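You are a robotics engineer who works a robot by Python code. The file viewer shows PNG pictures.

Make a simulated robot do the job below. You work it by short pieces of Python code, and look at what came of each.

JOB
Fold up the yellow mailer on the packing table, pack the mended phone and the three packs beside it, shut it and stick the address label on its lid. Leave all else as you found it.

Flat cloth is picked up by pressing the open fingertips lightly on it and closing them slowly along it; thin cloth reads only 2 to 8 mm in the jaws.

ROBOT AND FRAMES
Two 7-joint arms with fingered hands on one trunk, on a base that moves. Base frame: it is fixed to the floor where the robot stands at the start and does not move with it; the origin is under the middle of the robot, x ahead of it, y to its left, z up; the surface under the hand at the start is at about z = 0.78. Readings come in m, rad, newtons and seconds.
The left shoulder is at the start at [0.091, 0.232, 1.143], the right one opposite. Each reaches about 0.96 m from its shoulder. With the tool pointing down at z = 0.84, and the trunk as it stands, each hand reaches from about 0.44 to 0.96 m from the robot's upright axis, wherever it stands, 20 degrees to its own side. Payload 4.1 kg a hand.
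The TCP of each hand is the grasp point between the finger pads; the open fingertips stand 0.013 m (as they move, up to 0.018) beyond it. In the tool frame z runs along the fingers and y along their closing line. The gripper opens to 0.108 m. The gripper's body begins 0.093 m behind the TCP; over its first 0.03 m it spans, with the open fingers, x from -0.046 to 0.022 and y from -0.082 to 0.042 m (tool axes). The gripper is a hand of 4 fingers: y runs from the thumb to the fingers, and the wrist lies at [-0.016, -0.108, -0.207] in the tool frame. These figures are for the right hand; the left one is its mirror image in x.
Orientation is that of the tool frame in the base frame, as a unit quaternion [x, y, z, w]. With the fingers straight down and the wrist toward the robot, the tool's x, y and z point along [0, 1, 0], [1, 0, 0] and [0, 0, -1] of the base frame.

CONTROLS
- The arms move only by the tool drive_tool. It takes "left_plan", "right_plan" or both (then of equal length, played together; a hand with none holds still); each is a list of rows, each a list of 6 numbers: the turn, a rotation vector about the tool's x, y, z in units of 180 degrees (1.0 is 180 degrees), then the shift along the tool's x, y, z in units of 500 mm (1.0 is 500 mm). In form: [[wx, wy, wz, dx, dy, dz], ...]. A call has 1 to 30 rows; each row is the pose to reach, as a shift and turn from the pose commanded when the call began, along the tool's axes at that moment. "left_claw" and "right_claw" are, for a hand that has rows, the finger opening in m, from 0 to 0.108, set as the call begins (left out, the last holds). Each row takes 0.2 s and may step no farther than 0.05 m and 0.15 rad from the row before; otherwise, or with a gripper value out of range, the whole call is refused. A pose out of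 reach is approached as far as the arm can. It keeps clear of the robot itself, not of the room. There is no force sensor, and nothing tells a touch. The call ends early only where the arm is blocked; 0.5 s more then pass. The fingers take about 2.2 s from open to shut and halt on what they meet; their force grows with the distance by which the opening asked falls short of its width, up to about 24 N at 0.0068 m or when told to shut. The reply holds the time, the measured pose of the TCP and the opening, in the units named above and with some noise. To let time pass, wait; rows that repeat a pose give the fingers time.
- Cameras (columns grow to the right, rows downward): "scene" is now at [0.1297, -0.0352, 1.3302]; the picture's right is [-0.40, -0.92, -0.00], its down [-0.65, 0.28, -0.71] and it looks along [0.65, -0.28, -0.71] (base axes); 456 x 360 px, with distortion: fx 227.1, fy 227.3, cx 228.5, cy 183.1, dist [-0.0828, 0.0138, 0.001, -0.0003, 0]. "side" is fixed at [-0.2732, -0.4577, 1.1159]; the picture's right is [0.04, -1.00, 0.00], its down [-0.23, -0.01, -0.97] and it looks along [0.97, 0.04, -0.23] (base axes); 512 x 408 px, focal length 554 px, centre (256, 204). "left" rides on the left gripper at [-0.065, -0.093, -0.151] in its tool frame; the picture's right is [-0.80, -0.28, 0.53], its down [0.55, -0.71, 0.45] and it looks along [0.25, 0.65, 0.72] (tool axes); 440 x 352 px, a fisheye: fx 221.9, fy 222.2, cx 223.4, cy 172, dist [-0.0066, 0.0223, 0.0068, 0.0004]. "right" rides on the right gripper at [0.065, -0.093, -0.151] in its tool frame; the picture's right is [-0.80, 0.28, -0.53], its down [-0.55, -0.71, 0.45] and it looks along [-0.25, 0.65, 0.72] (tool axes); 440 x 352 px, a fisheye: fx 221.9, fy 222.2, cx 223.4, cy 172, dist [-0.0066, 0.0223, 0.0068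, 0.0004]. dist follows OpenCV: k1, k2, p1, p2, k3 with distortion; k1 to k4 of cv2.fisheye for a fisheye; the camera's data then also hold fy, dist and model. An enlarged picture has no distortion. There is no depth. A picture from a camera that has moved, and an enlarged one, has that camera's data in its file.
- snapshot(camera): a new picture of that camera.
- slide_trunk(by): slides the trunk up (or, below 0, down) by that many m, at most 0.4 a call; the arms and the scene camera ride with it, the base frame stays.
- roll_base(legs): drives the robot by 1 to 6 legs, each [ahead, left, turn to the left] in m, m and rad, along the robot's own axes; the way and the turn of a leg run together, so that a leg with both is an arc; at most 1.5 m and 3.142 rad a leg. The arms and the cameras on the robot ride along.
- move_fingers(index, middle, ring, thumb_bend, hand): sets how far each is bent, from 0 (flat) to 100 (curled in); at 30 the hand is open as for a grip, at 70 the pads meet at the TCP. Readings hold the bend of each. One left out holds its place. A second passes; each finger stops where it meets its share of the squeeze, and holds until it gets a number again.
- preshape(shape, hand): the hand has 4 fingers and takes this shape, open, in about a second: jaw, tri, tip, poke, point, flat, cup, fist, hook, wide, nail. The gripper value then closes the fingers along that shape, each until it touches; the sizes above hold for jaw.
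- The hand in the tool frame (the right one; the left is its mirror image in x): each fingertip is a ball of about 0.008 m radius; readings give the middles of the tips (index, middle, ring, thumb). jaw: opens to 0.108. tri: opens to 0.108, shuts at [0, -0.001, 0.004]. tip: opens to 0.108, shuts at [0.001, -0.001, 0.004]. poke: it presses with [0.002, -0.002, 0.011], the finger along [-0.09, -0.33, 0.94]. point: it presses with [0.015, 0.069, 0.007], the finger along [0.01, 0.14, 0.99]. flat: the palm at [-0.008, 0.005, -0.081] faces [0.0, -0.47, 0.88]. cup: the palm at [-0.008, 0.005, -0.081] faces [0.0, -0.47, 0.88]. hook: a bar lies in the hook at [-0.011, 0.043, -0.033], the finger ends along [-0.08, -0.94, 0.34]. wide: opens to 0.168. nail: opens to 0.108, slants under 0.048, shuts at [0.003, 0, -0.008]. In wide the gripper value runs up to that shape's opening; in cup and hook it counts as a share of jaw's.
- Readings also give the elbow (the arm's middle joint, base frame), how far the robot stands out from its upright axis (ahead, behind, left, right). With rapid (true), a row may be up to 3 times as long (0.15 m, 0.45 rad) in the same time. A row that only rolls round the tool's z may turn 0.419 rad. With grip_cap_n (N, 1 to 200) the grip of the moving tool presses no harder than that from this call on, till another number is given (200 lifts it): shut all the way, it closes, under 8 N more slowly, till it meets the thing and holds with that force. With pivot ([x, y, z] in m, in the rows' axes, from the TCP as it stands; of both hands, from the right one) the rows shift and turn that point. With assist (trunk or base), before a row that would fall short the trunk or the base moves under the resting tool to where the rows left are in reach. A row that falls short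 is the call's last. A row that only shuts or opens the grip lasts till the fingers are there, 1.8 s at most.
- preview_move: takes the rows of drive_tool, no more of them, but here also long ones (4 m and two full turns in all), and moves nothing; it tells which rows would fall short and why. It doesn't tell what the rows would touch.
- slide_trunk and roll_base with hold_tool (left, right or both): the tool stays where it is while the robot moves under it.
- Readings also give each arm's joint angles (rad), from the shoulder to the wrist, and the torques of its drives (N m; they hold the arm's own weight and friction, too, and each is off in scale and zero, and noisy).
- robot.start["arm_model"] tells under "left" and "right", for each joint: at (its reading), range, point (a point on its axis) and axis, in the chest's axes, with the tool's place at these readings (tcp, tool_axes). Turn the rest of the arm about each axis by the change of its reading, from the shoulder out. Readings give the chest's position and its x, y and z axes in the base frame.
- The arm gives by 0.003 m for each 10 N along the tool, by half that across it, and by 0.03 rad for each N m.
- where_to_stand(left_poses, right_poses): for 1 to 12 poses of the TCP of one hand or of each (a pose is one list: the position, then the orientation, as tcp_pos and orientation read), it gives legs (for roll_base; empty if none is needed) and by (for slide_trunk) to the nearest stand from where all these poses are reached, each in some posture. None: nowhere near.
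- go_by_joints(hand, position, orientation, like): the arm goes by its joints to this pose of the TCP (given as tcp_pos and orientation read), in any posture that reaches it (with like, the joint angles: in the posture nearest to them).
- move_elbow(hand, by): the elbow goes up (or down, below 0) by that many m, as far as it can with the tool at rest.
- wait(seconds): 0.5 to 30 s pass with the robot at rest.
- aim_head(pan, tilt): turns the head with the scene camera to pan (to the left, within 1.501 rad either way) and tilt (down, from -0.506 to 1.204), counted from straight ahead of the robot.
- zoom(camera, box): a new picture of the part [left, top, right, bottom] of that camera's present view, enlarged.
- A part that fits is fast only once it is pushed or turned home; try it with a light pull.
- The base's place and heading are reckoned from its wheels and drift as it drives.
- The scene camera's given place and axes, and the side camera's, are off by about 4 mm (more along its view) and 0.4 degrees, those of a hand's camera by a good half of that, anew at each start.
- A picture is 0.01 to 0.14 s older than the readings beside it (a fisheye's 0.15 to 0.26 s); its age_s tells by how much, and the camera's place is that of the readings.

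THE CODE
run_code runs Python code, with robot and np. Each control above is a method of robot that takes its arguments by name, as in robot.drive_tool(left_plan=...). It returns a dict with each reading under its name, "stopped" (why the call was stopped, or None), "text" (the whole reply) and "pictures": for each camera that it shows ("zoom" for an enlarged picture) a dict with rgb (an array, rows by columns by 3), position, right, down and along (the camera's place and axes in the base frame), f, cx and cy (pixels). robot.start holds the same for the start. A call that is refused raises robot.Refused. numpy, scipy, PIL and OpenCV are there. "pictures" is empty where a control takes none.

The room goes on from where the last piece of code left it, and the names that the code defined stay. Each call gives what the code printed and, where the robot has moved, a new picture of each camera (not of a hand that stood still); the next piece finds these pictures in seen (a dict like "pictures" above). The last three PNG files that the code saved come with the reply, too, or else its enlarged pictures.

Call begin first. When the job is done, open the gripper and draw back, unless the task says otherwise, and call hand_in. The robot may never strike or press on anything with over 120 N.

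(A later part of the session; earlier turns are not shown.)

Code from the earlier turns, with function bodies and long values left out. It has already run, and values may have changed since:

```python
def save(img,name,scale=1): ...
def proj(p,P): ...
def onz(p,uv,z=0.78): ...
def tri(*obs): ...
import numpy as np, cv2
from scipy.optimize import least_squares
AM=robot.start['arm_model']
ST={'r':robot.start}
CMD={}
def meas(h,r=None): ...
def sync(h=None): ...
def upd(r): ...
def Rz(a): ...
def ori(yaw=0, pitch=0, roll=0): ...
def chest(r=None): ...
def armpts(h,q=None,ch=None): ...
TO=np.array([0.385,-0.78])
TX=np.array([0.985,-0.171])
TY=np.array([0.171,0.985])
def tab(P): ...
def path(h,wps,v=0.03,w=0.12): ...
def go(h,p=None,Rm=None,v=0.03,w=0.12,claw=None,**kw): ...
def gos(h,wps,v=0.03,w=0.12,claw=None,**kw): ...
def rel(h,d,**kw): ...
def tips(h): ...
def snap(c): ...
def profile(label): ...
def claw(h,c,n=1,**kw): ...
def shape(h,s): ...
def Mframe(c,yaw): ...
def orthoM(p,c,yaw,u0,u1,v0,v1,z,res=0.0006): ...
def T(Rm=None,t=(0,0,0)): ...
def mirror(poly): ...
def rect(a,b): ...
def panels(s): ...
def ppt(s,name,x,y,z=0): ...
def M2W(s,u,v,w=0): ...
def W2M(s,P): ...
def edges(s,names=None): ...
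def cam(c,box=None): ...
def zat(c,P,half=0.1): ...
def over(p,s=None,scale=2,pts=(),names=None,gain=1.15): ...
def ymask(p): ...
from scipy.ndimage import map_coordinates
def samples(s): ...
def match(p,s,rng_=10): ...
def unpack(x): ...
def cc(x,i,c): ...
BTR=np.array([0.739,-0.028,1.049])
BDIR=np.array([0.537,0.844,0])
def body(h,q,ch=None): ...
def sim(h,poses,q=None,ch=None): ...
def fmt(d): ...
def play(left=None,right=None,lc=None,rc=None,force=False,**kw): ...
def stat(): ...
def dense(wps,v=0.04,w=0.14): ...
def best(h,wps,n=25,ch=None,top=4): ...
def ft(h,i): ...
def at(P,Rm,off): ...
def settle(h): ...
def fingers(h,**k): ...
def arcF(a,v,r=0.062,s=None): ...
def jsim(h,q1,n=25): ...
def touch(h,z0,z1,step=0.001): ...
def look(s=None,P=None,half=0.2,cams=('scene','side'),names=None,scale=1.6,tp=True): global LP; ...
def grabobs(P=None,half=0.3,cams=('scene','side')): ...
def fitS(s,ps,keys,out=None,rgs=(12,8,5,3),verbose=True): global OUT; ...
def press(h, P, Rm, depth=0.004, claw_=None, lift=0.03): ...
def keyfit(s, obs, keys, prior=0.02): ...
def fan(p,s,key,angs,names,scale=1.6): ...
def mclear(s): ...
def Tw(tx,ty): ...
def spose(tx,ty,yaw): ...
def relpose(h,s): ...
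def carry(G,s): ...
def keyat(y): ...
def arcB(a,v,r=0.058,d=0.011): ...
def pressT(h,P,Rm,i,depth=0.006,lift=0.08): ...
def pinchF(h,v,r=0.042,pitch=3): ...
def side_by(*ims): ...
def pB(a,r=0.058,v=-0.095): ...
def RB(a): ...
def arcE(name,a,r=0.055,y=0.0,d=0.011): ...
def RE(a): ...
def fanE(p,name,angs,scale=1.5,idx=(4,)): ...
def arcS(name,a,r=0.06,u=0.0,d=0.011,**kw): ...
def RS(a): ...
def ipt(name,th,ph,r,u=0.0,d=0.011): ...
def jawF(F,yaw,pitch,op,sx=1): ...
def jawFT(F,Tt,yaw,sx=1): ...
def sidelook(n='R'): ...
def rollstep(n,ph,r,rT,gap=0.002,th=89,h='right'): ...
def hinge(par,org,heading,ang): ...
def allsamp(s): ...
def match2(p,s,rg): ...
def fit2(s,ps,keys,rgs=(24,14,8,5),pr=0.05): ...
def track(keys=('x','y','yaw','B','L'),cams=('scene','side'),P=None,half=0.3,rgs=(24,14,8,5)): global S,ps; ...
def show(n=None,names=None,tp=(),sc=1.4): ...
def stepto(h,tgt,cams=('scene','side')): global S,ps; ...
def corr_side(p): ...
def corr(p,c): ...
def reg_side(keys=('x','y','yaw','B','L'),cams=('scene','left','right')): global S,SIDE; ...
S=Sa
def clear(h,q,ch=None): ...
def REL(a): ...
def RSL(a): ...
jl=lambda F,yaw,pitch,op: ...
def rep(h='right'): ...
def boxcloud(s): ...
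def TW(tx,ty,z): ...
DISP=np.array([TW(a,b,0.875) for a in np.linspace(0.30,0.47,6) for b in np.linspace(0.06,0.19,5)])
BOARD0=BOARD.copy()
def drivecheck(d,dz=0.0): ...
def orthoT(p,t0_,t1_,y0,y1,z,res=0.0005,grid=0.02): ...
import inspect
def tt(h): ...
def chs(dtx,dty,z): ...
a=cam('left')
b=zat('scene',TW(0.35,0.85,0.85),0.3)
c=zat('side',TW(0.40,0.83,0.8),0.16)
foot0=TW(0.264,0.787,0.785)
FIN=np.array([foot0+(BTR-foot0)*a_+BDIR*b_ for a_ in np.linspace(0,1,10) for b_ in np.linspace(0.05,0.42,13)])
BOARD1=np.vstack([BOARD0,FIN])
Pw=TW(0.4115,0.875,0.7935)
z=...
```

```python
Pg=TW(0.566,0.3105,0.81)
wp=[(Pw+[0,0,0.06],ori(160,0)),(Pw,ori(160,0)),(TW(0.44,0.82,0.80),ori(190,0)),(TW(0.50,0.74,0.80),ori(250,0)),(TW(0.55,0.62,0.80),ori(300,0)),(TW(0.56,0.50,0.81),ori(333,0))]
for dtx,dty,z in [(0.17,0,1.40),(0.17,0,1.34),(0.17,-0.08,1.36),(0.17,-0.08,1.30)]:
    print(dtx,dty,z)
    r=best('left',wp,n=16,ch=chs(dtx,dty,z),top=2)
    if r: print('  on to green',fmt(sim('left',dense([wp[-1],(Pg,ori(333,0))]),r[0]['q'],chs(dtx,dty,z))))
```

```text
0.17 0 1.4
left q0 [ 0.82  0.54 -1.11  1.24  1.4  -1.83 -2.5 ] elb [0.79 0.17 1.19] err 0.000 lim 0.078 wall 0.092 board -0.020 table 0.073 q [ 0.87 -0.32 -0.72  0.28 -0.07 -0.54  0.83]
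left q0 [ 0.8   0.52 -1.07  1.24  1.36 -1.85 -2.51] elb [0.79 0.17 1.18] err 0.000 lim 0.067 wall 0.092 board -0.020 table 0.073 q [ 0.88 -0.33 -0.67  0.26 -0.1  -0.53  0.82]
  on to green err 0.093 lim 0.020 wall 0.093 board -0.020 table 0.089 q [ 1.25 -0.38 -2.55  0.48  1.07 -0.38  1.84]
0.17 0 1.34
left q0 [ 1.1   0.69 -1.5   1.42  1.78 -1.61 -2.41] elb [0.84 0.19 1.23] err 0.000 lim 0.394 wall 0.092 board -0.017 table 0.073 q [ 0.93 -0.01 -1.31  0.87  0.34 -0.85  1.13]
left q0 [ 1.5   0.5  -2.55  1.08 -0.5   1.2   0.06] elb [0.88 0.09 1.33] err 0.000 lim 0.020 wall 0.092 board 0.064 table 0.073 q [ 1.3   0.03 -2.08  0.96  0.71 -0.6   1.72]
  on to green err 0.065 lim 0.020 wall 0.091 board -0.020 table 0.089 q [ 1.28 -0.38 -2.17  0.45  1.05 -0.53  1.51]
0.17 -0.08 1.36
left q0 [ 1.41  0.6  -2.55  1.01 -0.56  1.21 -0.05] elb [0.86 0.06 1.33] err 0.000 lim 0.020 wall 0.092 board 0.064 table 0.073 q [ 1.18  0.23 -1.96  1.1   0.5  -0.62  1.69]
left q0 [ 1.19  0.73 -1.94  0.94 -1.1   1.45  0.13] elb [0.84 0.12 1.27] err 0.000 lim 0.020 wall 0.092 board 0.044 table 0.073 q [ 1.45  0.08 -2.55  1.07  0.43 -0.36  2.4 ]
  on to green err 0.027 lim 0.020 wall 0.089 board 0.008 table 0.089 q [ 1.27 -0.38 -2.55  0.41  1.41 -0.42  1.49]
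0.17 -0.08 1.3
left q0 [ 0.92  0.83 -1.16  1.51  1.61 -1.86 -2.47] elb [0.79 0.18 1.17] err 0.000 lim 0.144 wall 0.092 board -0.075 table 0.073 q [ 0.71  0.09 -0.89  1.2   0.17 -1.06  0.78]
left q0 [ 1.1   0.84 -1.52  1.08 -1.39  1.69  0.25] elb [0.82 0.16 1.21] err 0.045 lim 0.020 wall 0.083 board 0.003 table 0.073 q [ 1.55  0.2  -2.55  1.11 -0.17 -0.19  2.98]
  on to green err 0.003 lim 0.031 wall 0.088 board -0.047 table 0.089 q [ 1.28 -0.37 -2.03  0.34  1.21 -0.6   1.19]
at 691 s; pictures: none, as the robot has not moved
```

```python
print(drivecheck(np.array([0.13,0.0])))
go('left',TW(0.36,0.78,1.16),ori(-20,-20),v=0.03)
upd(robot.roll_base(legs=[[0.13,0,0]])); sync()
fingers('left',index=100,middle=100,ring=100,thumb_bend=30); upd(robot.wait(seconds=2)); sync('left')
print(np.round(ST['r']['left_fingertips'],4)); tt('left'); stat()
reg_side()
z=zat('side',tips('left')[3],0.12); save(over(z,None,1.6,list(tips('left'))),'a.png')
```

```text
[[0.108 0.199 0.423]
 [0.172 0.145 0.265]]
[[-0.0058 -0.0052 -0.0043]
 [ 0.011   0.0015 -0.0132]
 [ 0.0295 -0.0008 -0.0107]
 [ 0.0071 -0.0608  0.0021]]
left open 0.0432 [[0.4914, 0.7741, 1.1666], [0.5036, 0.7889, 1.1727], [0.5039, 0.8077, 1.1711], [0.4402, 0.7965, 1.1798]]
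left [ 1.0069 -0.0969  1.1608] err [0. 0. 0.] rot [0. 0. 0.] fingers 0.0432 q [ 1.78  0.87 -1.98  1.81  1.48 -0.82  1.16] elb [0.81 0.19 1.56] clr [0.13 0.29 0.43]
right [ 0.9139 -0.6098  1.0891] err [ 2.8  1.1 -2.2] rot [ 0.   0.2 -0. ] jaw 0.0507 q [ 0.42  0.47 -0.08  1.83  0.28 -1.57  0.44] elb [ 0.51 -0.56  1.12] clr [0.17 0.16 0.26]
[156, 74, 0] med px 0.41 {'x': 0.6757, 'y': -0.2928, 'yaw': -9.1, 'B': 86.0, 'L': 0.0} tab [0.203 0.53 ]
[206] med px 0.69 {'x': 0.6747, 'y': -0.2926, 'yaw': -9.1} tab [0.202 0.53 ]
side shift at box [ 0.001  -0.0001 -0.0331]
at 697 s; pictures: scene, right, left, side, a.png
```

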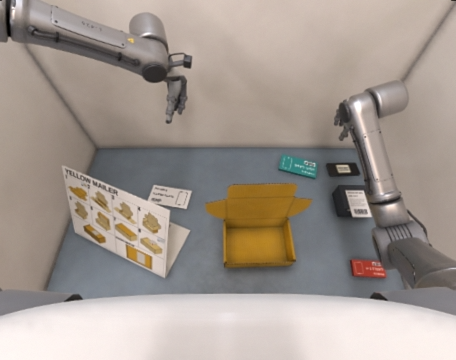

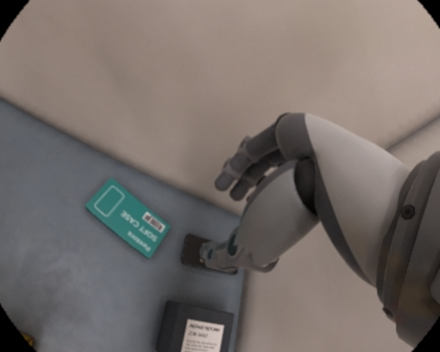

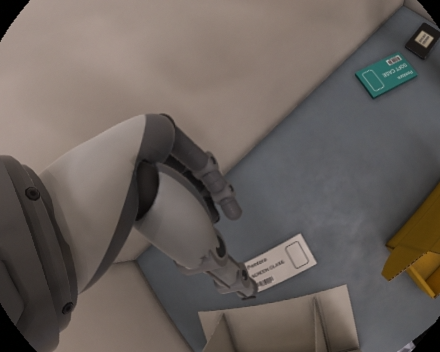

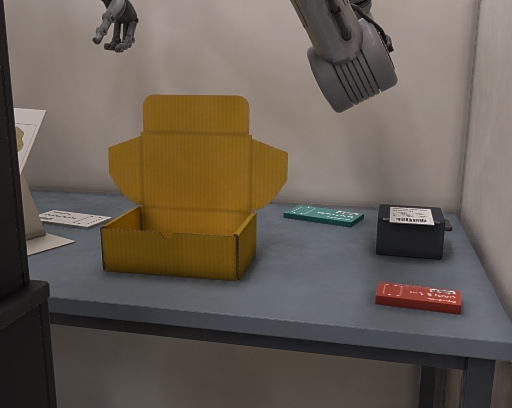

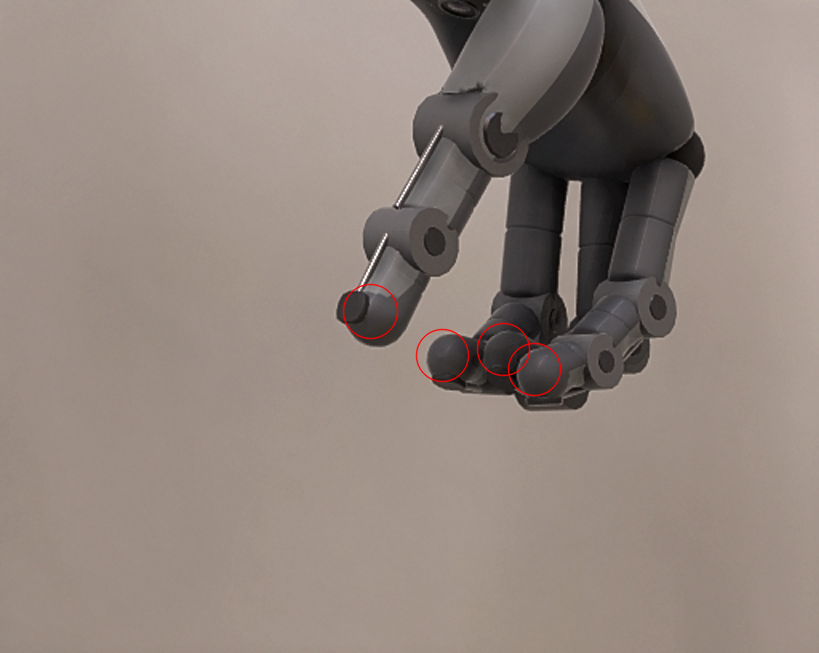

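```python
upd(robot.preshape(shape='jaw',hand='left')); sync('left')
c0,C0=chest(); print(c0)
off=np.array([0.001,0.061,0.005])   # between index and middle tip (left)
nw=np.array([np.cos(np.radians(-20.2)),np.sin(np.radians(-20.2)),0])
Pc=TW(0.4115,0.875,0.79)
P0=Pc-nw*(0.043+0.008+0.012); P1=P0+Rz(-32)@np.array([0.165,0,0])
print(tab(P0),tab(P1))
for z in (1.42,1.37,1.32):
  for pa,pb in ((-15,-30),):
    wp=[at(P0+[0.02,0,0.10],ori(160,pa),off),at(P0,ori(160,pa),off),at(P1,ori(160,pb),off)]
    print(z,pa,pb); r=best('left',wp,n=20,ch=chs(0,0,z),top=3)
st=at(P0+[0.05,0,0.33],ori(160,-15),off)
for mid in (-110,):
    d=sim('left',path('left',[(st[0],ori(mid,-15)),st]+wp)); print(fmt(d),armpts('left',d['q'])[3].round(2))
```

```text
[ 0.3298 -0.1258  1.4231]
[0.3493 0.8858] [0.5021 0.8237]
1.42 -15 -30
left q0 [ 1.05  0.72 -1.46  1.44  1.55 -1.43 -2.41] elb [0.8  0.21 1.3 ] err 0.000 lim 0.203 wall 0.106 board 0.041 table 0.081 q [ 1.05  0.21 -1.45  0.52  1.47 -1.15 -2.8 ]
left q0 [ 0.89  0.68 -1.19  1.44  1.37 -1.61 -2.43] elb [0.77 0.22 1.25] err 0.000 lim 0.178 wall 0.106 board 0.030 table 0.081 q [ 1.    0.19 -1.25  0.5   1.28 -1.21 -2.82]
left q0 [ 1.58 -0.23  2.5   1.42  1.24  1.09 -0.94] elb [ 0.76 -0.13  1.37] err 0.000 lim 0.066 wall 0.106 board 0.041 table 0.081 q [ 1.19 -0.04  2.29  0.49  1.25  1.04 -0.43]
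1.37 -15 -30
left q0 [ 1.25  0.76 -1.75  1.13 -1.28  1.33  0.35] elb [0.82 0.2  1.31] err 0.000 lim 0.356 wall 0.106 board 0.041 table 0.081 q [ 1.14  0.34 -1.7   0.39 -1.28  1.15  0.06]
left q0 [ 1.12  0.76 -1.48  1.12 -1.48  1.47  0.38] elb [0.81 0.21 1.28] err 0.000 lim 0.348 wall 0.106 board 0.041 table 0.081 q [ 1.1   0.34 -1.44  0.38 -1.54  1.2   0.06]
left q0 [ 1.1   0.76 -1.44  1.12 -1.51  1.49  0.38] elb [0.8  0.22 1.27] err 0.000 lim 0.348 wall 0.106 board 0.041 table 0.081 q [ 1.09  0.33 -1.4   0.38 -1.58  1.21  0.06]
1.32 -15 -30
left q0 [ 1.22  0.82 -1.55  1.21 -1.39  1.48  0.42] elb [0.81 0.22 1.27] err 0.000 lim 0.523 wall 0.106 board 0.041 table 0.081 q [ 1.17  0.46 -1.52  0.62 -1.48  1.24  0.19]
left q0 [ 1.26  0.82 -1.62  1.22 -1.34  1.44  0.41] elb [0.81 0.22 1.28] err 0.000 lim 0.565 wall 0.106 board 0.041 table 0.081 q [ 1.19  0.46 -1.59  0.62 -1.41  1.21  0.19]
left q0 [ 1.26  0.83 -1.63  1.22 -1.34  1.44  0.41] elb [0.81 0.22 1.28] err 0.000 lim 0.566 wall 0.106 board 0.041 table 0.081 q [ 1.19  0.46 -1.59  0.62 -1.41  1.21  0.19]
err 0.000 lim 0.164 wall 0.090 board 0.041 table 0.081 q [ 1.08  0.18 -1.61  0.45  1.65 -1.1  -2.84] [0.78 0.01 1.24]
at 698 s; pictures: scene, left, side
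```

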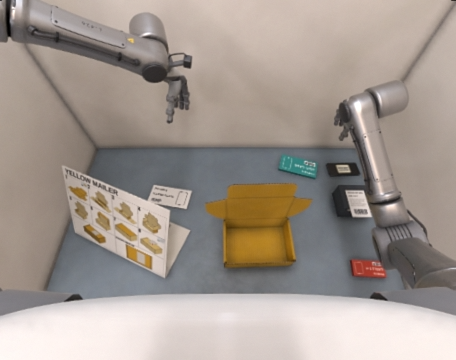

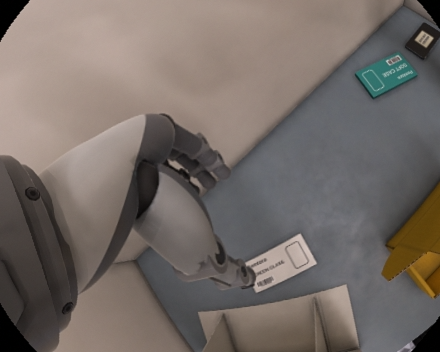

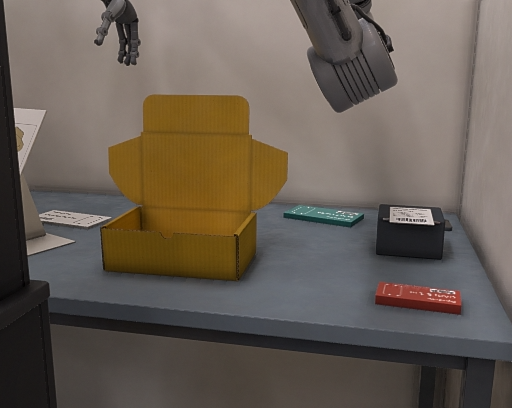

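```python
st=at(P0+[0.05,0,0.33],ori(160,-10),off)
gos('left',[(st[0]+[0,0,0.02],ori(-110,-10)),st],v=0.03,w=0.14); stat()
upd(robot.slide_trunk(by=-0.04)); sync()
gos('left',[at(P0+[0.035,0,0.18],ori(160,-10),off)],v=0.03); stat()
gos('left',[at(P0+[0.008,0,0.06],ori(160,-10),off)],v=0.02); stat(); tt('left')
z=zat('side',TW(0.37,0.87,0.86),0.16); save(over(z,None,1.6,list(tips('left'))),'a.png')
```

```text
left [0.9865 0.0149 1.1359] err [-0.3  0.9  0.4] rot [ 0.1 -0.2 -0.2] jaw 0.1051 q [ 1.47  0.89 -1.53  1.55  1.97 -1.65 -2.41] elb [0.82 0.22 1.47] clr [0.13 0.2  0.41]
right [ 0.9127 -0.6109  1.0906] err [ 1.6  0.  -0.7] rot [ 0.   0.2 -0. ] jaw 0.0507 q [ 0.42  0.47 -0.08  1.83  0.28 -1.57  0.44] elb [ 0.51 -0.56  1.12] clr [0.17 0.16 0.26]
left [0.9718 0.0161 0.9821] err [-0.   2.1 -3.4] rot [0.  0.  0.1] jaw 0.1051 q [ 1.32  0.81 -1.59  1.5   1.85 -1.51 -2.43] elb [0.82 0.21 1.36] clr [0.14 0.1  0.26]
right [ 0.9137 -0.6102  1.051 ] err [0.6 0.7 0.7] rot [-0.1  0.1 -0. ] jaw 0.0507 q [ 0.42  0.47 -0.08  1.83  0.28 -1.57  0.44] elb [ 0.51 -0.56  1.08] clr [0.17 0.14 0.22]
left [0.9451 0.0131 0.8628] err [ 0.3 -0.9 -2.7] rot [-0.  -0.1  0.1] jaw 0.1051 q [ 1.14  0.68 -1.63  1.36  1.72 -1.38 -2.46] elb [0.81 0.18 1.28] clr [0.16 0.07 0.14]
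right [ 0.9137 -0.6101  1.0509] err [0.6 0.8 0.6] rot [0. 0. 0.] jaw 0.0507 q [ 0.41  0.47 -0.08  1.83  0.27 -1.56  0.44] elb [ 0.51 -0.56  1.09] clr [0.17 0.14 0.23]
left open 0.1051 [[0.3619, 0.8945, 0.8488], [0.3545, 0.8771, 0.8475], [0.3507, 0.86, 0.8524], [0.475, 0.8596, 0.8726]]
at 708 s; pictures: scene, right, left, side, a.png
```

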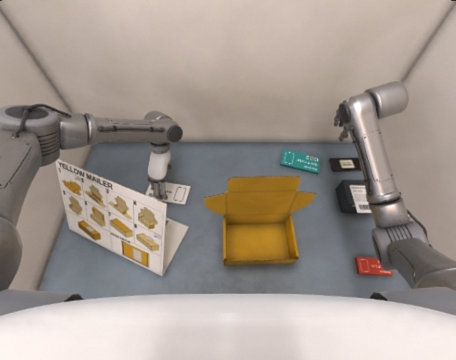

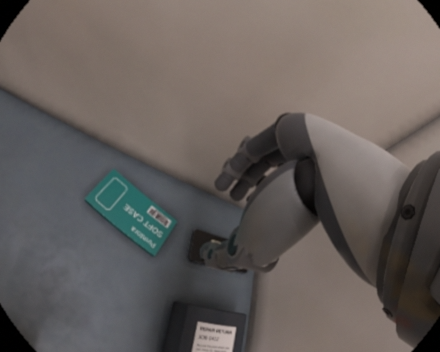

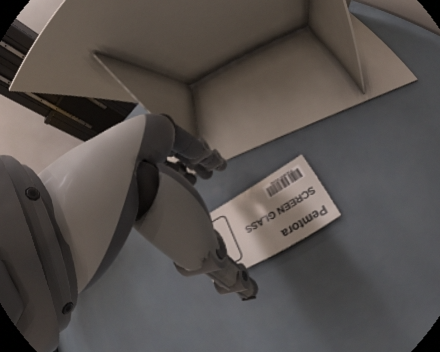

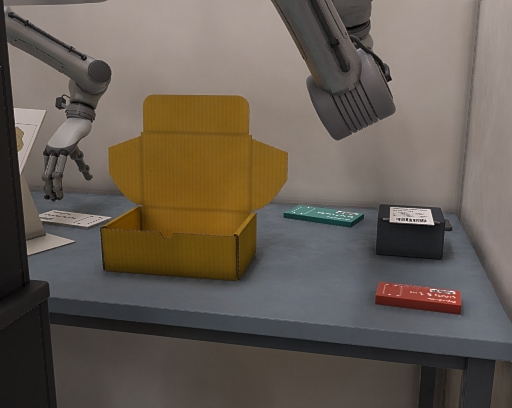

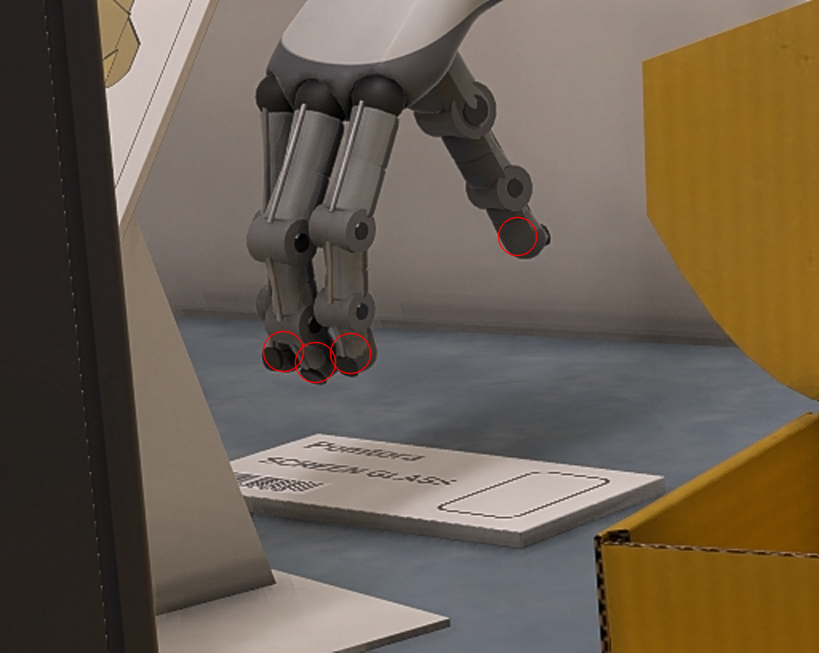

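```python
off=(ft('left',0)+ft('left',1))/2; print(off)
gos('left',[at(P0+[0,0,0.012],ori(160,-10),off)],v=0.015); tt('left')
zt=tips('left')[:2,2].mean(); dz=0.7905+0.012-zt; print(dz)
gos('left',[at(P0+[0,0,0.0005+dz],ori(160,-10),off)],v=0.005); tt('left')
Pm=P0+(P1-P0)*0.45
gos('left',[at(Pm+[0,0,0.0005+dz],ori(160,-17),off)],v=0.008); tt('left'); stat()
```

```text
[0.0014 0.0602 0.0042]
left open 0.1051 [[0.3533, 0.8939, 0.8006], [0.3459, 0.8765, 0.7993], [0.3421, 0.8594, 0.8042], [0.4663, 0.859, 0.8244]]
0.002572313084346023
left open 0.1051 [[0.3529, 0.8943, 0.7889], [0.3458, 0.8781, 0.787], [0.3417, 0.8599, 0.7926], [0.466, 0.8594, 0.8124]]
left open 0.1051 [[0.4207, 0.8664, 0.7898], [0.4155, 0.8503, 0.7884], [0.4107, 0.8322, 0.7939], [0.5318, 0.8314, 0.8282]]
left [ 0.9979 -0.0245  0.8114] err [ 0.7 -0.5 -3.2] rot [ 0.2  0.1 -0.2] jaw 0.1051 q [ 1.11  0.48 -1.64  1.03  1.67 -1.28 -2.58] elb [0.81 0.12 1.24] clr [0.13 0.1  0.08]
right [ 0.9135 -0.6103  1.0509] err [0.4 0.6 0.6] rot [0. 0. 0.] jaw 0.0507 q [ 0.42  0.47 -0.08  1.83  0.28 -1.57  0.44] elb [ 0.51 -0.56  1.08] clr [0.17 0.14 0.22]
at 712 s; pictures: scene, left, side
```

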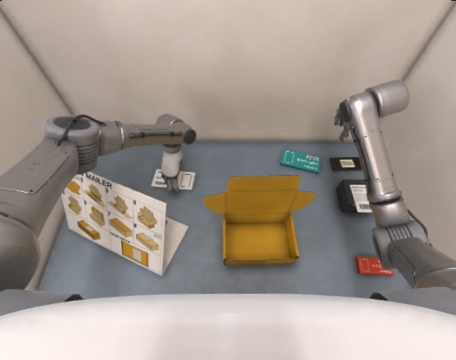

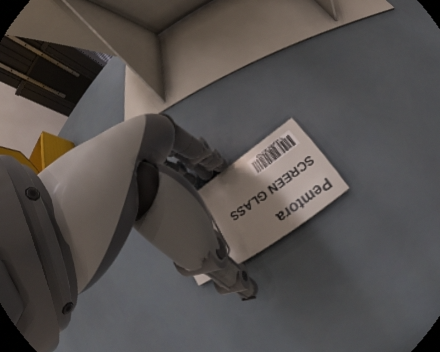

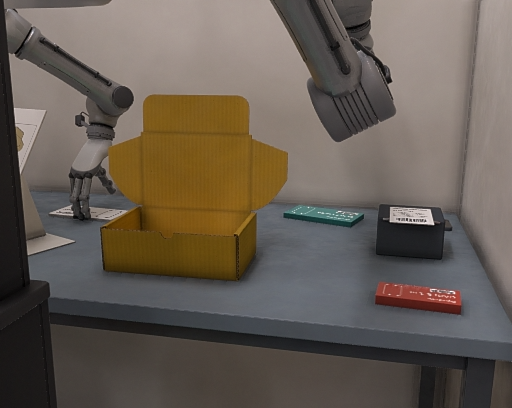

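```python
P1=TW(0.500,0.805,0.79)
gos('left',[at(P1+[0,0,0.001+dz],ori(160,-29),off)],v=0.008); tt('left'); stat()
gos('left',[at(P1+[-0.01,0,0.03],ori(160,-29),off),at(P1+[-0.04,0.0,0.2],ori(160,-20),off)],v=0.025); stat()
wp=[(TW(0.50,0.80,1.06),ori(200,-10)),(TW(0.50,0.80,1.08),ori(270,0)),(TW(0.53,0.80,1.0),ori(340,0))]
print(fmt(sim('left',path('left',wp))))
gos('left',wp,v=0.03,w=0.14); stat()
a=cam('left'); save(over(a,None,2),'a.png')
```

```text
left open 0.1051 [[0.5006, 0.8113, 0.7921], [0.4958, 0.7951, 0.7904], [0.4898, 0.7772, 0.7954], [0.6013, 0.7784, 0.8539]]
left [ 1.0619 -0.0904  0.825 ] err [-1.3 -1.8 -1.4] rot [ 0.1  0.1 -0.2] jaw 0.1051 q [ 1.15  0.35 -1.63  0.85  1.6  -1.14 -2.6 ] elb [0.81 0.06 1.23] clr [0.11 0.11 0.08]
right [ 0.9135 -0.6107  1.0507] err [0.4 0.2 0.4] rot [0. 0. 0.] jaw 0.0507 q [ 0.42  0.47 -0.08  1.83  0.28 -1.57  0.44] elb [ 0.51 -0.56  1.08] clr [0.17 0.14 0.22]
left [ 1.0277 -0.0907  1.0123] err [ 0.2 -0.6 -2.2] rot [ 0.2 -0.1 -0.2] jaw 0.1051 q [ 1.39  0.62 -1.54  1.34  1.78 -1.46 -2.38] elb [0.84 0.13 1.36] clr [0.1  0.19 0.28]
right [ 0.9137 -0.6103  1.0511] err [0.6 0.6 0.8] rot [0. 0. 0.] jaw 0.0507 q [ 0.41  0.47 -0.08  1.83  0.27 -1.57  0.44] elb [ 0.51 -0.56  1.09] clr [0.17 0.14 0.23]
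err 0.000 lim 0.512 wall 0.076 board 0.156 table 0.279 q [ 1.16  0.89 -1.6   1.75  0.58 -0.86  1.41]
left [ 1.045  -0.0832  0.997 ] err [ 1.1 -0.6 -3. ] rot [-0.5 -0.1 -0.2] jaw 0.1051 q [ 1.14  0.89 -1.59  1.75  0.56 -0.85  1.41] elb [0.8  0.26 1.32] clr [0.11 0.15 0.28]
right [ 0.9138 -0.6098  1.0512] err [0.7 1.1 0.9] rot [-0.1  0.1 -0. ] jaw 0.0507 q [ 0.41  0.47 -0.09  1.82  0.27 -1.56  0.44] elb [ 0.51 -0.56  1.09] clr [0.17 0.14 0.23]
at 724 s; pictures: scene, left, side, a.png
```

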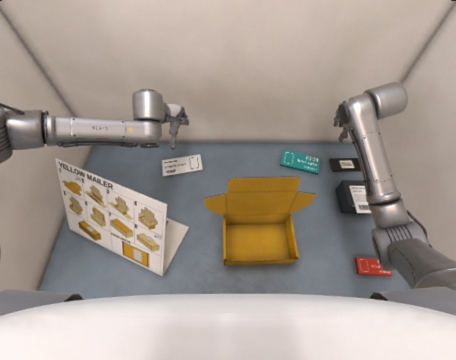

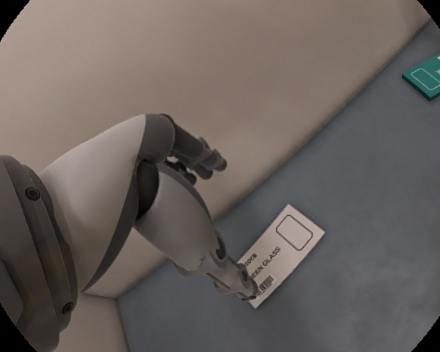

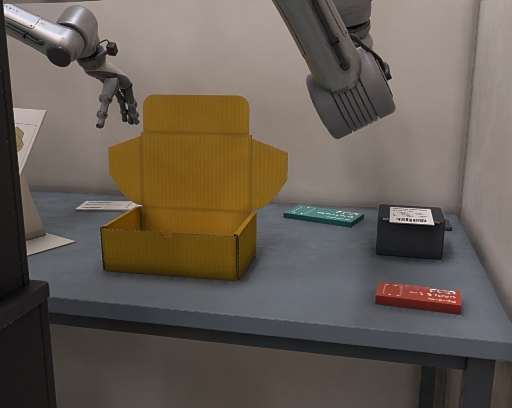

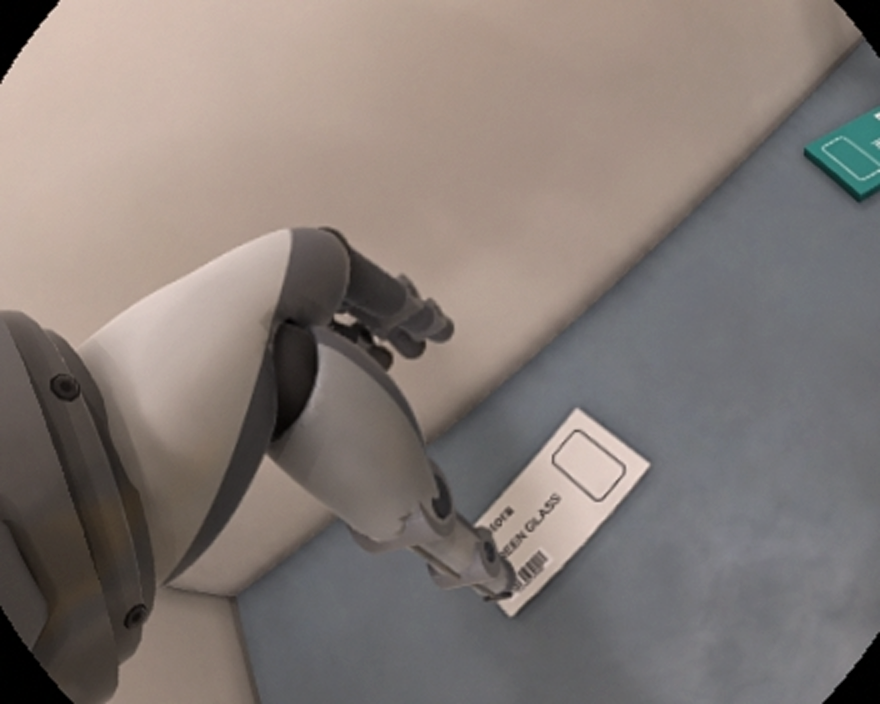

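```python
def rectfit(p,c,yaw,W,L,z,rg=(14,6,3),dims=False):
    # c table coords, yaw rel. to table; W across (tx), L along (ty); fits the top face's outline by colour edges
    im=cv2.GaussianBlur(p['rgb'].astype(np.float32),(0,0),0.8); x=np.array([c[0],c[1],yaw,W,L],float)
    def pts(x):
        A=Rz(x[2])[:2,:2]; Q=[];N=[]
        for s in (-1,1):
            for t in np.linspace(-0.42,0.42,22): Q.append((s*x[3]/2,t*x[4])); N.append((s,0))
            for t in np.linspace(-0.35,0.35,12): Q.append((t*x[3],s*x[4]/2)); N.append((0,s))
        Q=np.array(Q)@A.T+x[:2]; N=np.array(N)@A.T
        return Q,N
    w3=lambda Q:np.c_[TO+Q[...,:1]*TX+Q[...,1:2]*TY,np.full(len(Q),z)]
    for r in rg:
        Q,N=pts(x); ts=np.arange(-r,r+.01,0.25)*1e-3; O=[]
        for q,n in zip(Q,N):
            uv=proj(p,w3(q+ts[:,None]*n)); v=np.stack([map_coordinates(im[...,k],[uv[:,1],uv[:,0]],order=1) for k in range(3)],1)
            g=np.linalg.norm(v[4:]-v[:-4],axis=1); k=np.argmax(g); O.append(q+ts[k+2]*n)
        O=np.array(O); n_=5 if dims else 3
        o=least_squares(lambda y:((pts(np.r_[y,x[n_:]])[0]-O)*N).sum(1)*1e3,x[:n_],x_scale=[1e-3,1e-3,1,1e-3,1e-3][:n_],loss='cauchy',f_scale=max(0.7,r/5)); x[:n_]=o.x
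    print('rect',x.round(4),'med mm %.2f'%np.median(np.abs(o.fun)))
    A=Rz(x[2])[:2,:2]; return x,w3(np.array([(-1,-1),(-1,1),(1,1),(1,-1)])*x[3:]/2@A.T+x[:2])
def poly(im,p,C,scale):
    for i in range(len(C)):
        uv=(proj(p,np.linspace(C[i],C[(i+1)%len(C)],6))+.5)*scale-.5; cv2.polylines(im,[(uv*16).astype(np.int32)],False,(255,0,0),1,cv2.LINE_AA,4)
    return im
cs=[tab(onz(a,(np.array(uv)+.5)/2-.5,0.787)) for uv in [(578,407),(651,464),(511,617)]]; print(np.round(cs,4))
cw=(cs[0]+cs[2])/2; dd=cs[2]-cs[1]; yw=np.degrees(np.arctan2(-dd[0],dd[1])); print(cw,yw)
b=zat('scene',TW(*cw,0.787),0.14); xw,Cw=rectfit(b,cw,yw,0.0865,0.171,0.787,rg=(8,4,3),dims=True)
g=cam('right'); xg,Cg=rectfit(g,(0.566,0.3105),-17.4,0.088,0.167,0.796,rg=(5,3,2),dims=True)
upd(robot.preshape(shape='tri',hand='left')); sync('left'); print(np.round(ST['r']['left_fingertips'],4))
save(side_by(poly(over(b,None,1.4),b,Cw,1.4),poly(over(g,None,1.4),g,Cg,1.4)),'a.png')
z=zat('side',CMD['left'][0],0.12); save(over(z,None,1.6,list(tips('left'))),'b.png')
```

```text
[[0.6087 0.7547]
 [0.5247 0.7391]
 [0.4915 0.9067]]
[0.5501 0.8307] 11.194060648213174
rect [ 0.5514  0.8333 11.0268  0.0862  0.1714] med mm 0.01
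rect [  0.5631   0.3089 -17.478    0.0869   0.1665] med mm 0.17
[[-0.0092  0.0571  0.004 ]
 [ 0.0099  0.0625  0.0059]
 [ 0.0266 -0.008  -0.0579]
 [ 0.0069 -0.0618  0.0011]]
at 725 s; pictures: scene, side, a.png, b.png
```

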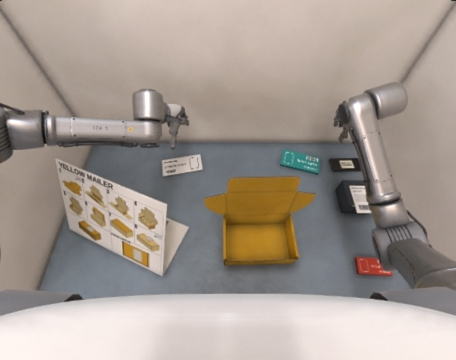

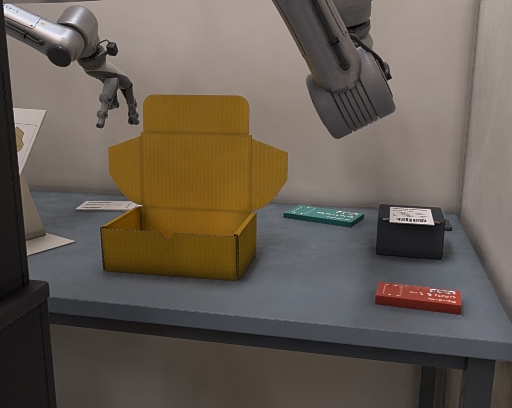

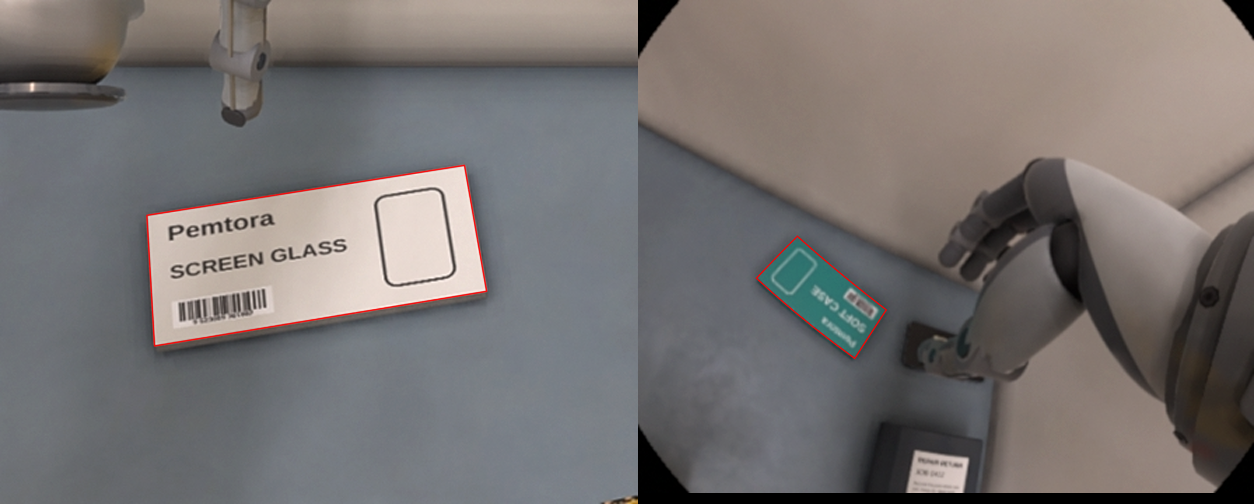

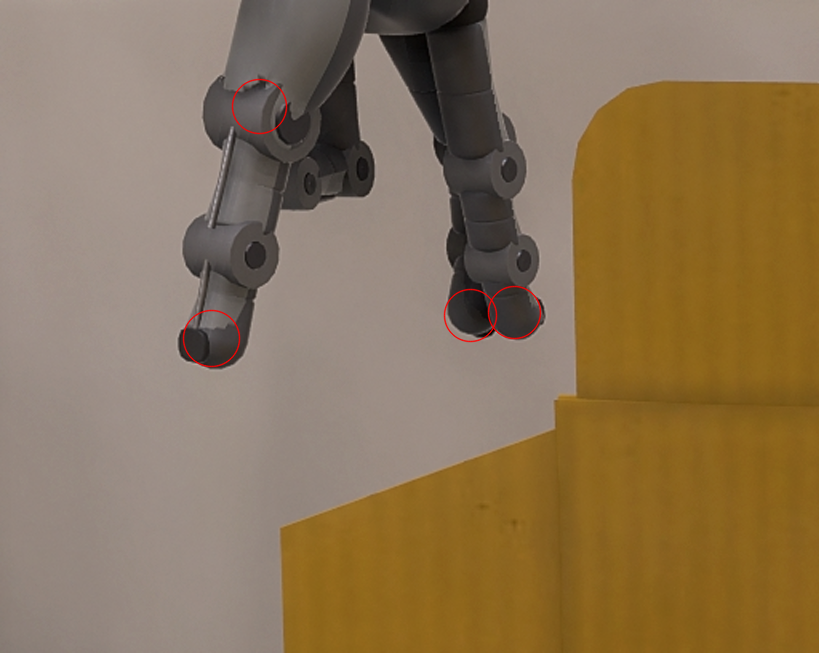

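```python
TR={}
for c_ in (0.108,0.098,0.086,0.070,0.058):
    claw('left',c_,3); TR[c_]=np.array(ST['r']['left_fingertips']); print(c_,ST['r']['left_opening'],TR[c_][[0,1,3]].round(4).tolist())
claw('left',0.104,3); print(ST['r']['left_opening'],np.array(ST['r']['left_fingertips'])[[0,1,3]].round(4).tolist())
```

```text
0.108 0.1051 [[-0.0092, 0.0571, 0.004], [0.0099, 0.0625, 0.0059], [0.0069, -0.0618, 0.0011]]
0.098 0.0982 [[-0.0086, 0.0563, 0.0045], [0.0097, 0.0567, 0.0037], [0.0067, -0.0578, 0.0027]]
0.086 0.0878 [[-0.0101, 0.0497, 0.0054], [0.01, 0.0502, 0.005], [0.0055, -0.0501, 0.0029]]
0.07 0.0705 [[-0.0088, 0.0426, 0.0047], [0.0099, 0.0434, 0.0044], [0.0054, -0.0427, 0.0028]]
0.058 0.0583 [[-0.0091, 0.0352, 0.0054], [0.0094, 0.0365, 0.0043], [0.0033, -0.0375, 0.0028]]
0.1038 [[-0.0085, 0.0597, 0.0044], [0.0086, 0.0601, 0.004], [0.0069, -0.059, 0.0016]]
at 733 s; pictures: scene, side
```

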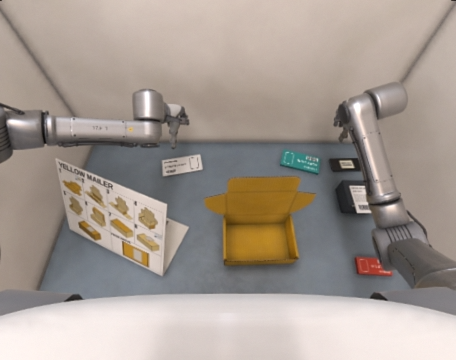

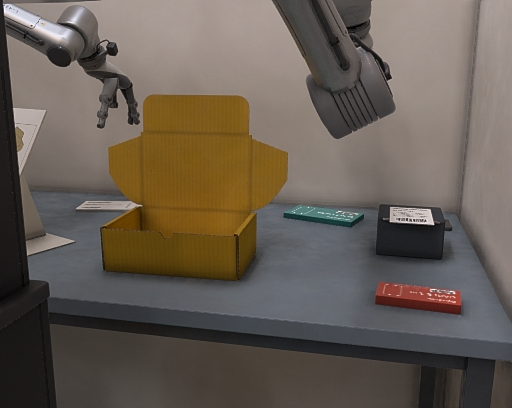

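```python
def servo(h,p,Rm,n=2,v=0.01):
    go(h,p,Rm,v=v)
    for i in range(n):
        e=np.asarray(p)-meas(h)[0]
        if np.linalg.norm(e)<0.0008: break
        go(h,CMD[h][0]+np.clip(e,-0.005,0.005),Rm,v=v)
    return CMD[h][0]-np.asarray(p)
YT=-9.85
def grasp_pose(h,c,yaw,z,pitch=1.1,ox=0.003):
    Rm=ori(yaw+YT,pitch); sx=1 if h=='left' else -1
    return at(TW(c[0],c[1],z),Rm,[sx*ox,0,0.0038])
Pw,Rw=grasp_pose('left',(0.5508,0.832),11.0,0.7878)
print(fmt(sim('left',path('left',[(Pw+[0,0,0.05],Rw),(Pw,Rw)]))))
go('left',Pw+[0,0,0.05],Rw,v=0.03); stat()
dl=servo('left',Pw+[0,0,0.012],Rw); print(dl); tt('left')
a=cam('left'); save(poly(over(a,None,2,list(tips('left'))),a,Cw,2),'a.png')
```

```text
err 0.000 lim 0.841 wall 0.108 board -0.002 table 0.071 q [ 0.86  0.52 -1.58  1.09  0.3  -0.77  1.72]
left [ 1.0678 -0.0542  0.8408] err [-2.   3.5 -0.8] rot [ 0.4  0.4 -0. ] tri 0.1038 q [ 0.9   0.63 -1.54  1.3   0.34 -0.89  1.69] elb [0.77 0.2  1.2 ] clr [0.11 0.02 0.12]
right [ 0.9139 -0.61    1.0513] err [0.8 0.9 1. ] rot [0. 0. 0.] jaw 0.0507 q [ 0.41  0.47 -0.09  1.82  0.27 -1.56  0.44] elb [ 0.51 -0.56  1.09] clr [0.17 0.14 0.23]
Traceback (most recent call last):
  File "code120", line 15, in <module>
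    dl=servo('left',Pw+[0,0,0.012],Rw); print(dl); tt('left')
  File "code120", line 2, in servo
    go(h,p,Rm,v=v)
    ~~^^^^^^^^^^^^
RuntimeError: guard left: err 0.000 lim 0.950 wall 0.108 board 0.002 table 0.083 q [ 0.87  0.55 -1.56  1.14  0.3  -0.8   1.7 ]
at 735 s; pictures: scene, left, side
```

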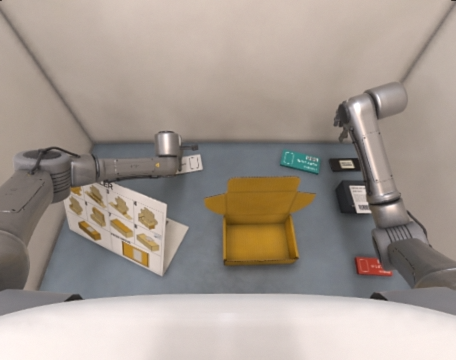

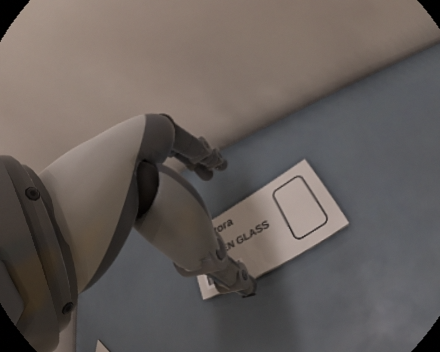

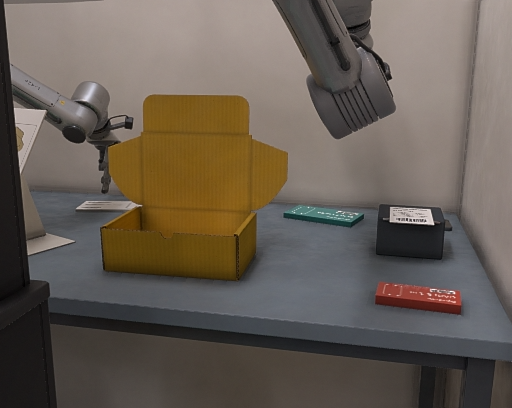

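```python
upd(robot.move_elbow(hand='left',by=0.09)); sync('left'); stat()
d=sim('left',path('left',[(Pw,Rw)])); print(fmt(d))
if d['board']>0.03:
    dl=servo('left',Pw+[0,0,0.012],Rw); print(dl); tt('left'); stat()
    a=cam('left'); save(poly(over(a,None,2,list(tips('left'))),a,Cw,2),'a.png')
```

```text
left [ 1.0678 -0.0543  0.8411] err [0. 0. 0.] rot [0. 0. 0.] tri 0.1038 q [ 1.25  0.59 -2.18  1.32  0.42 -0.69  2.22] elb [0.82 0.15 1.3 ] clr [0.11 0.09 0.12]
right [ 0.9138 -0.61    1.0514] err [0.7 0.9 1.1] rot [0. 0. 0.] jaw 0.0507 q [ 0.41  0.47 -0.09  1.82  0.27 -1.56  0.44] elb [ 0.51 -0.56  1.09] clr [0.17 0.14 0.23]
err 0.000 lim 0.388 wall 0.109 board 0.052 table 0.071 q [ 1.14  0.5  -2.17  1.11  0.39 -0.61  2.23]
[0.0001 0.0024 0.0013]
left open 0.1038 [[0.6118, 0.8324, 0.8025], [0.6089, 0.8493, 0.8029], [0.5378, 0.8539, 0.8643], [0.4923, 0.8249, 0.8029]]
left [ 1.0704 -0.057   0.8057] err [ 0.5 -1.7  0.8] rot [-0. -0. -0.] tri 0.1038 q [ 1.17  0.53 -2.17  1.18  0.38 -0.63  2.24] elb [0.81 0.14 1.26] clr [0.11 0.06 0.09]
right [ 0.9138 -0.6101  1.0512] err [0.7 0.8 0.9] rot [0. 0. 0.] jaw 0.0507 q [ 0.41  0.47 -0.09  1.82  0.27 -1.56  0.44] elb [ 0.51 -0.56  1.09] clr [0.17 0.14 0.23]
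at 738 s; pictures: scene, left, side, a.png
```

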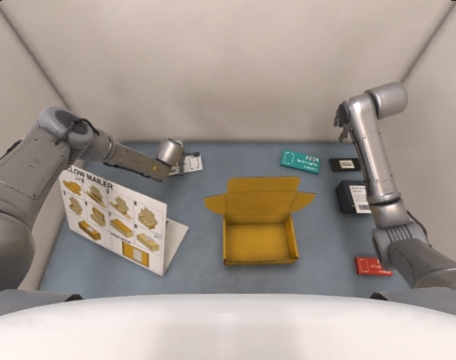

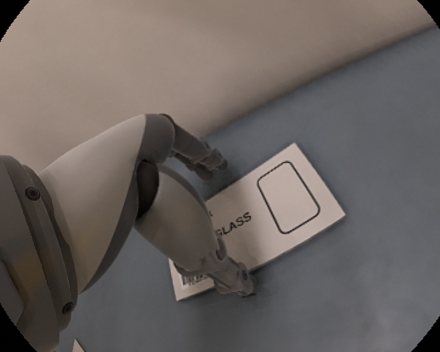

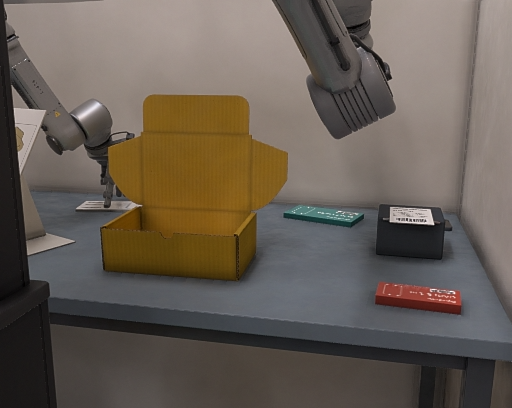

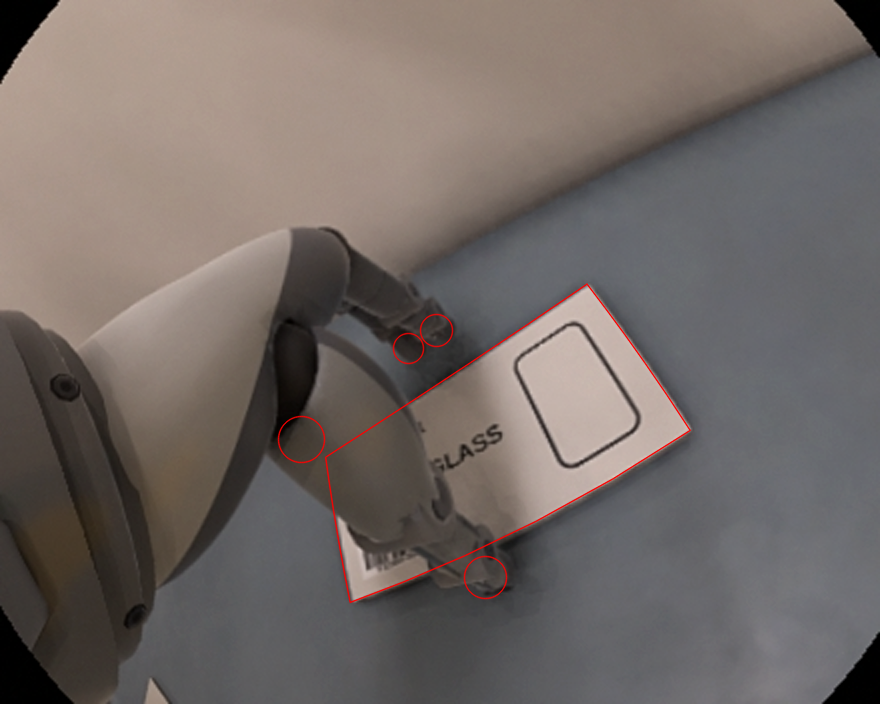

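```python
rel('left',[0,0,0.789-0.8028],v=0.004); tt('left')
claw('left',0.06,4,grip_cap_n=7); tt('left'); claw('left',0.06,3); tt('left')
rel('left',[0,0,0.014],v=0.004); tt('left')
def ftp(h): print(ST['r'][h+'_opening'],np.array(ST['r'][h+'_fingertips'])[[0,1,2,3]].round(4).tolist())
ftp('left'); z1=zat('side',CMD['left'][0],0.08); a1=cam('left')
for i in range(3): upd(robot.wait(seconds=3)); ftp('left')
z2=zat('side',CMD['left'][0],0.08); a2=cam('left')
save(side_by(over(z1,None,1.3),over(z2,None,1.3)),'a.png'); save(side_by(over(a1,None,1.5),over(a2,None,1.5)),'b.png')
```

```text
left open 0.1037 [[0.6117, 0.8322, 0.7882], [0.6083, 0.8502, 0.7885], [0.5377, 0.8537, 0.85], [0.4922, 0.8247, 0.7886]]
left open 0.0842 [[0.6011, 0.8304, 0.7889], [0.597, 0.8482, 0.7897], [0.5364, 0.8547, 0.8554], [0.5028, 0.8253, 0.7891]]
left open 0.0822 [[0.6002, 0.8311, 0.7893], [0.5972, 0.8482, 0.7896], [0.5397, 0.8555, 0.8631], [0.503, 0.8254, 0.789]]
left open 0.0749 [[0.5985, 0.8292, 0.8032], [0.5965, 0.847, 0.803], [0.5428, 0.8549, 0.8766], [0.5081, 0.8266, 0.8021]]
0.0749 [[-0.0091, 0.0454, 0.0037], [0.0088, 0.0468, 0.0039], [0.0266, -0.0031, -0.0706], [0.0056, -0.0439, 0.0032]]
0.0749 [[-0.0091, 0.0454, 0.0037], [0.0088, 0.0468, 0.0039], [0.0266, -0.0031, -0.0706], [0.0056, -0.0439, 0.0032]]
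0.074 [[-0.0091, 0.0454, 0.0037], [0.0088, 0.0468, 0.0039], [0.0266, -0.0031, -0.0706], [0.0056, -0.0439, 0.0032]]
0.0747 [[-0.0091, 0.0454, 0.0037], [0.0088, 0.0468, 0.0039], [0.0266, -0.0031, -0.0706], [0.0056, -0.0439, 0.0032]]
at 752 s; pictures: scene, left, side, a.png, b.png
```

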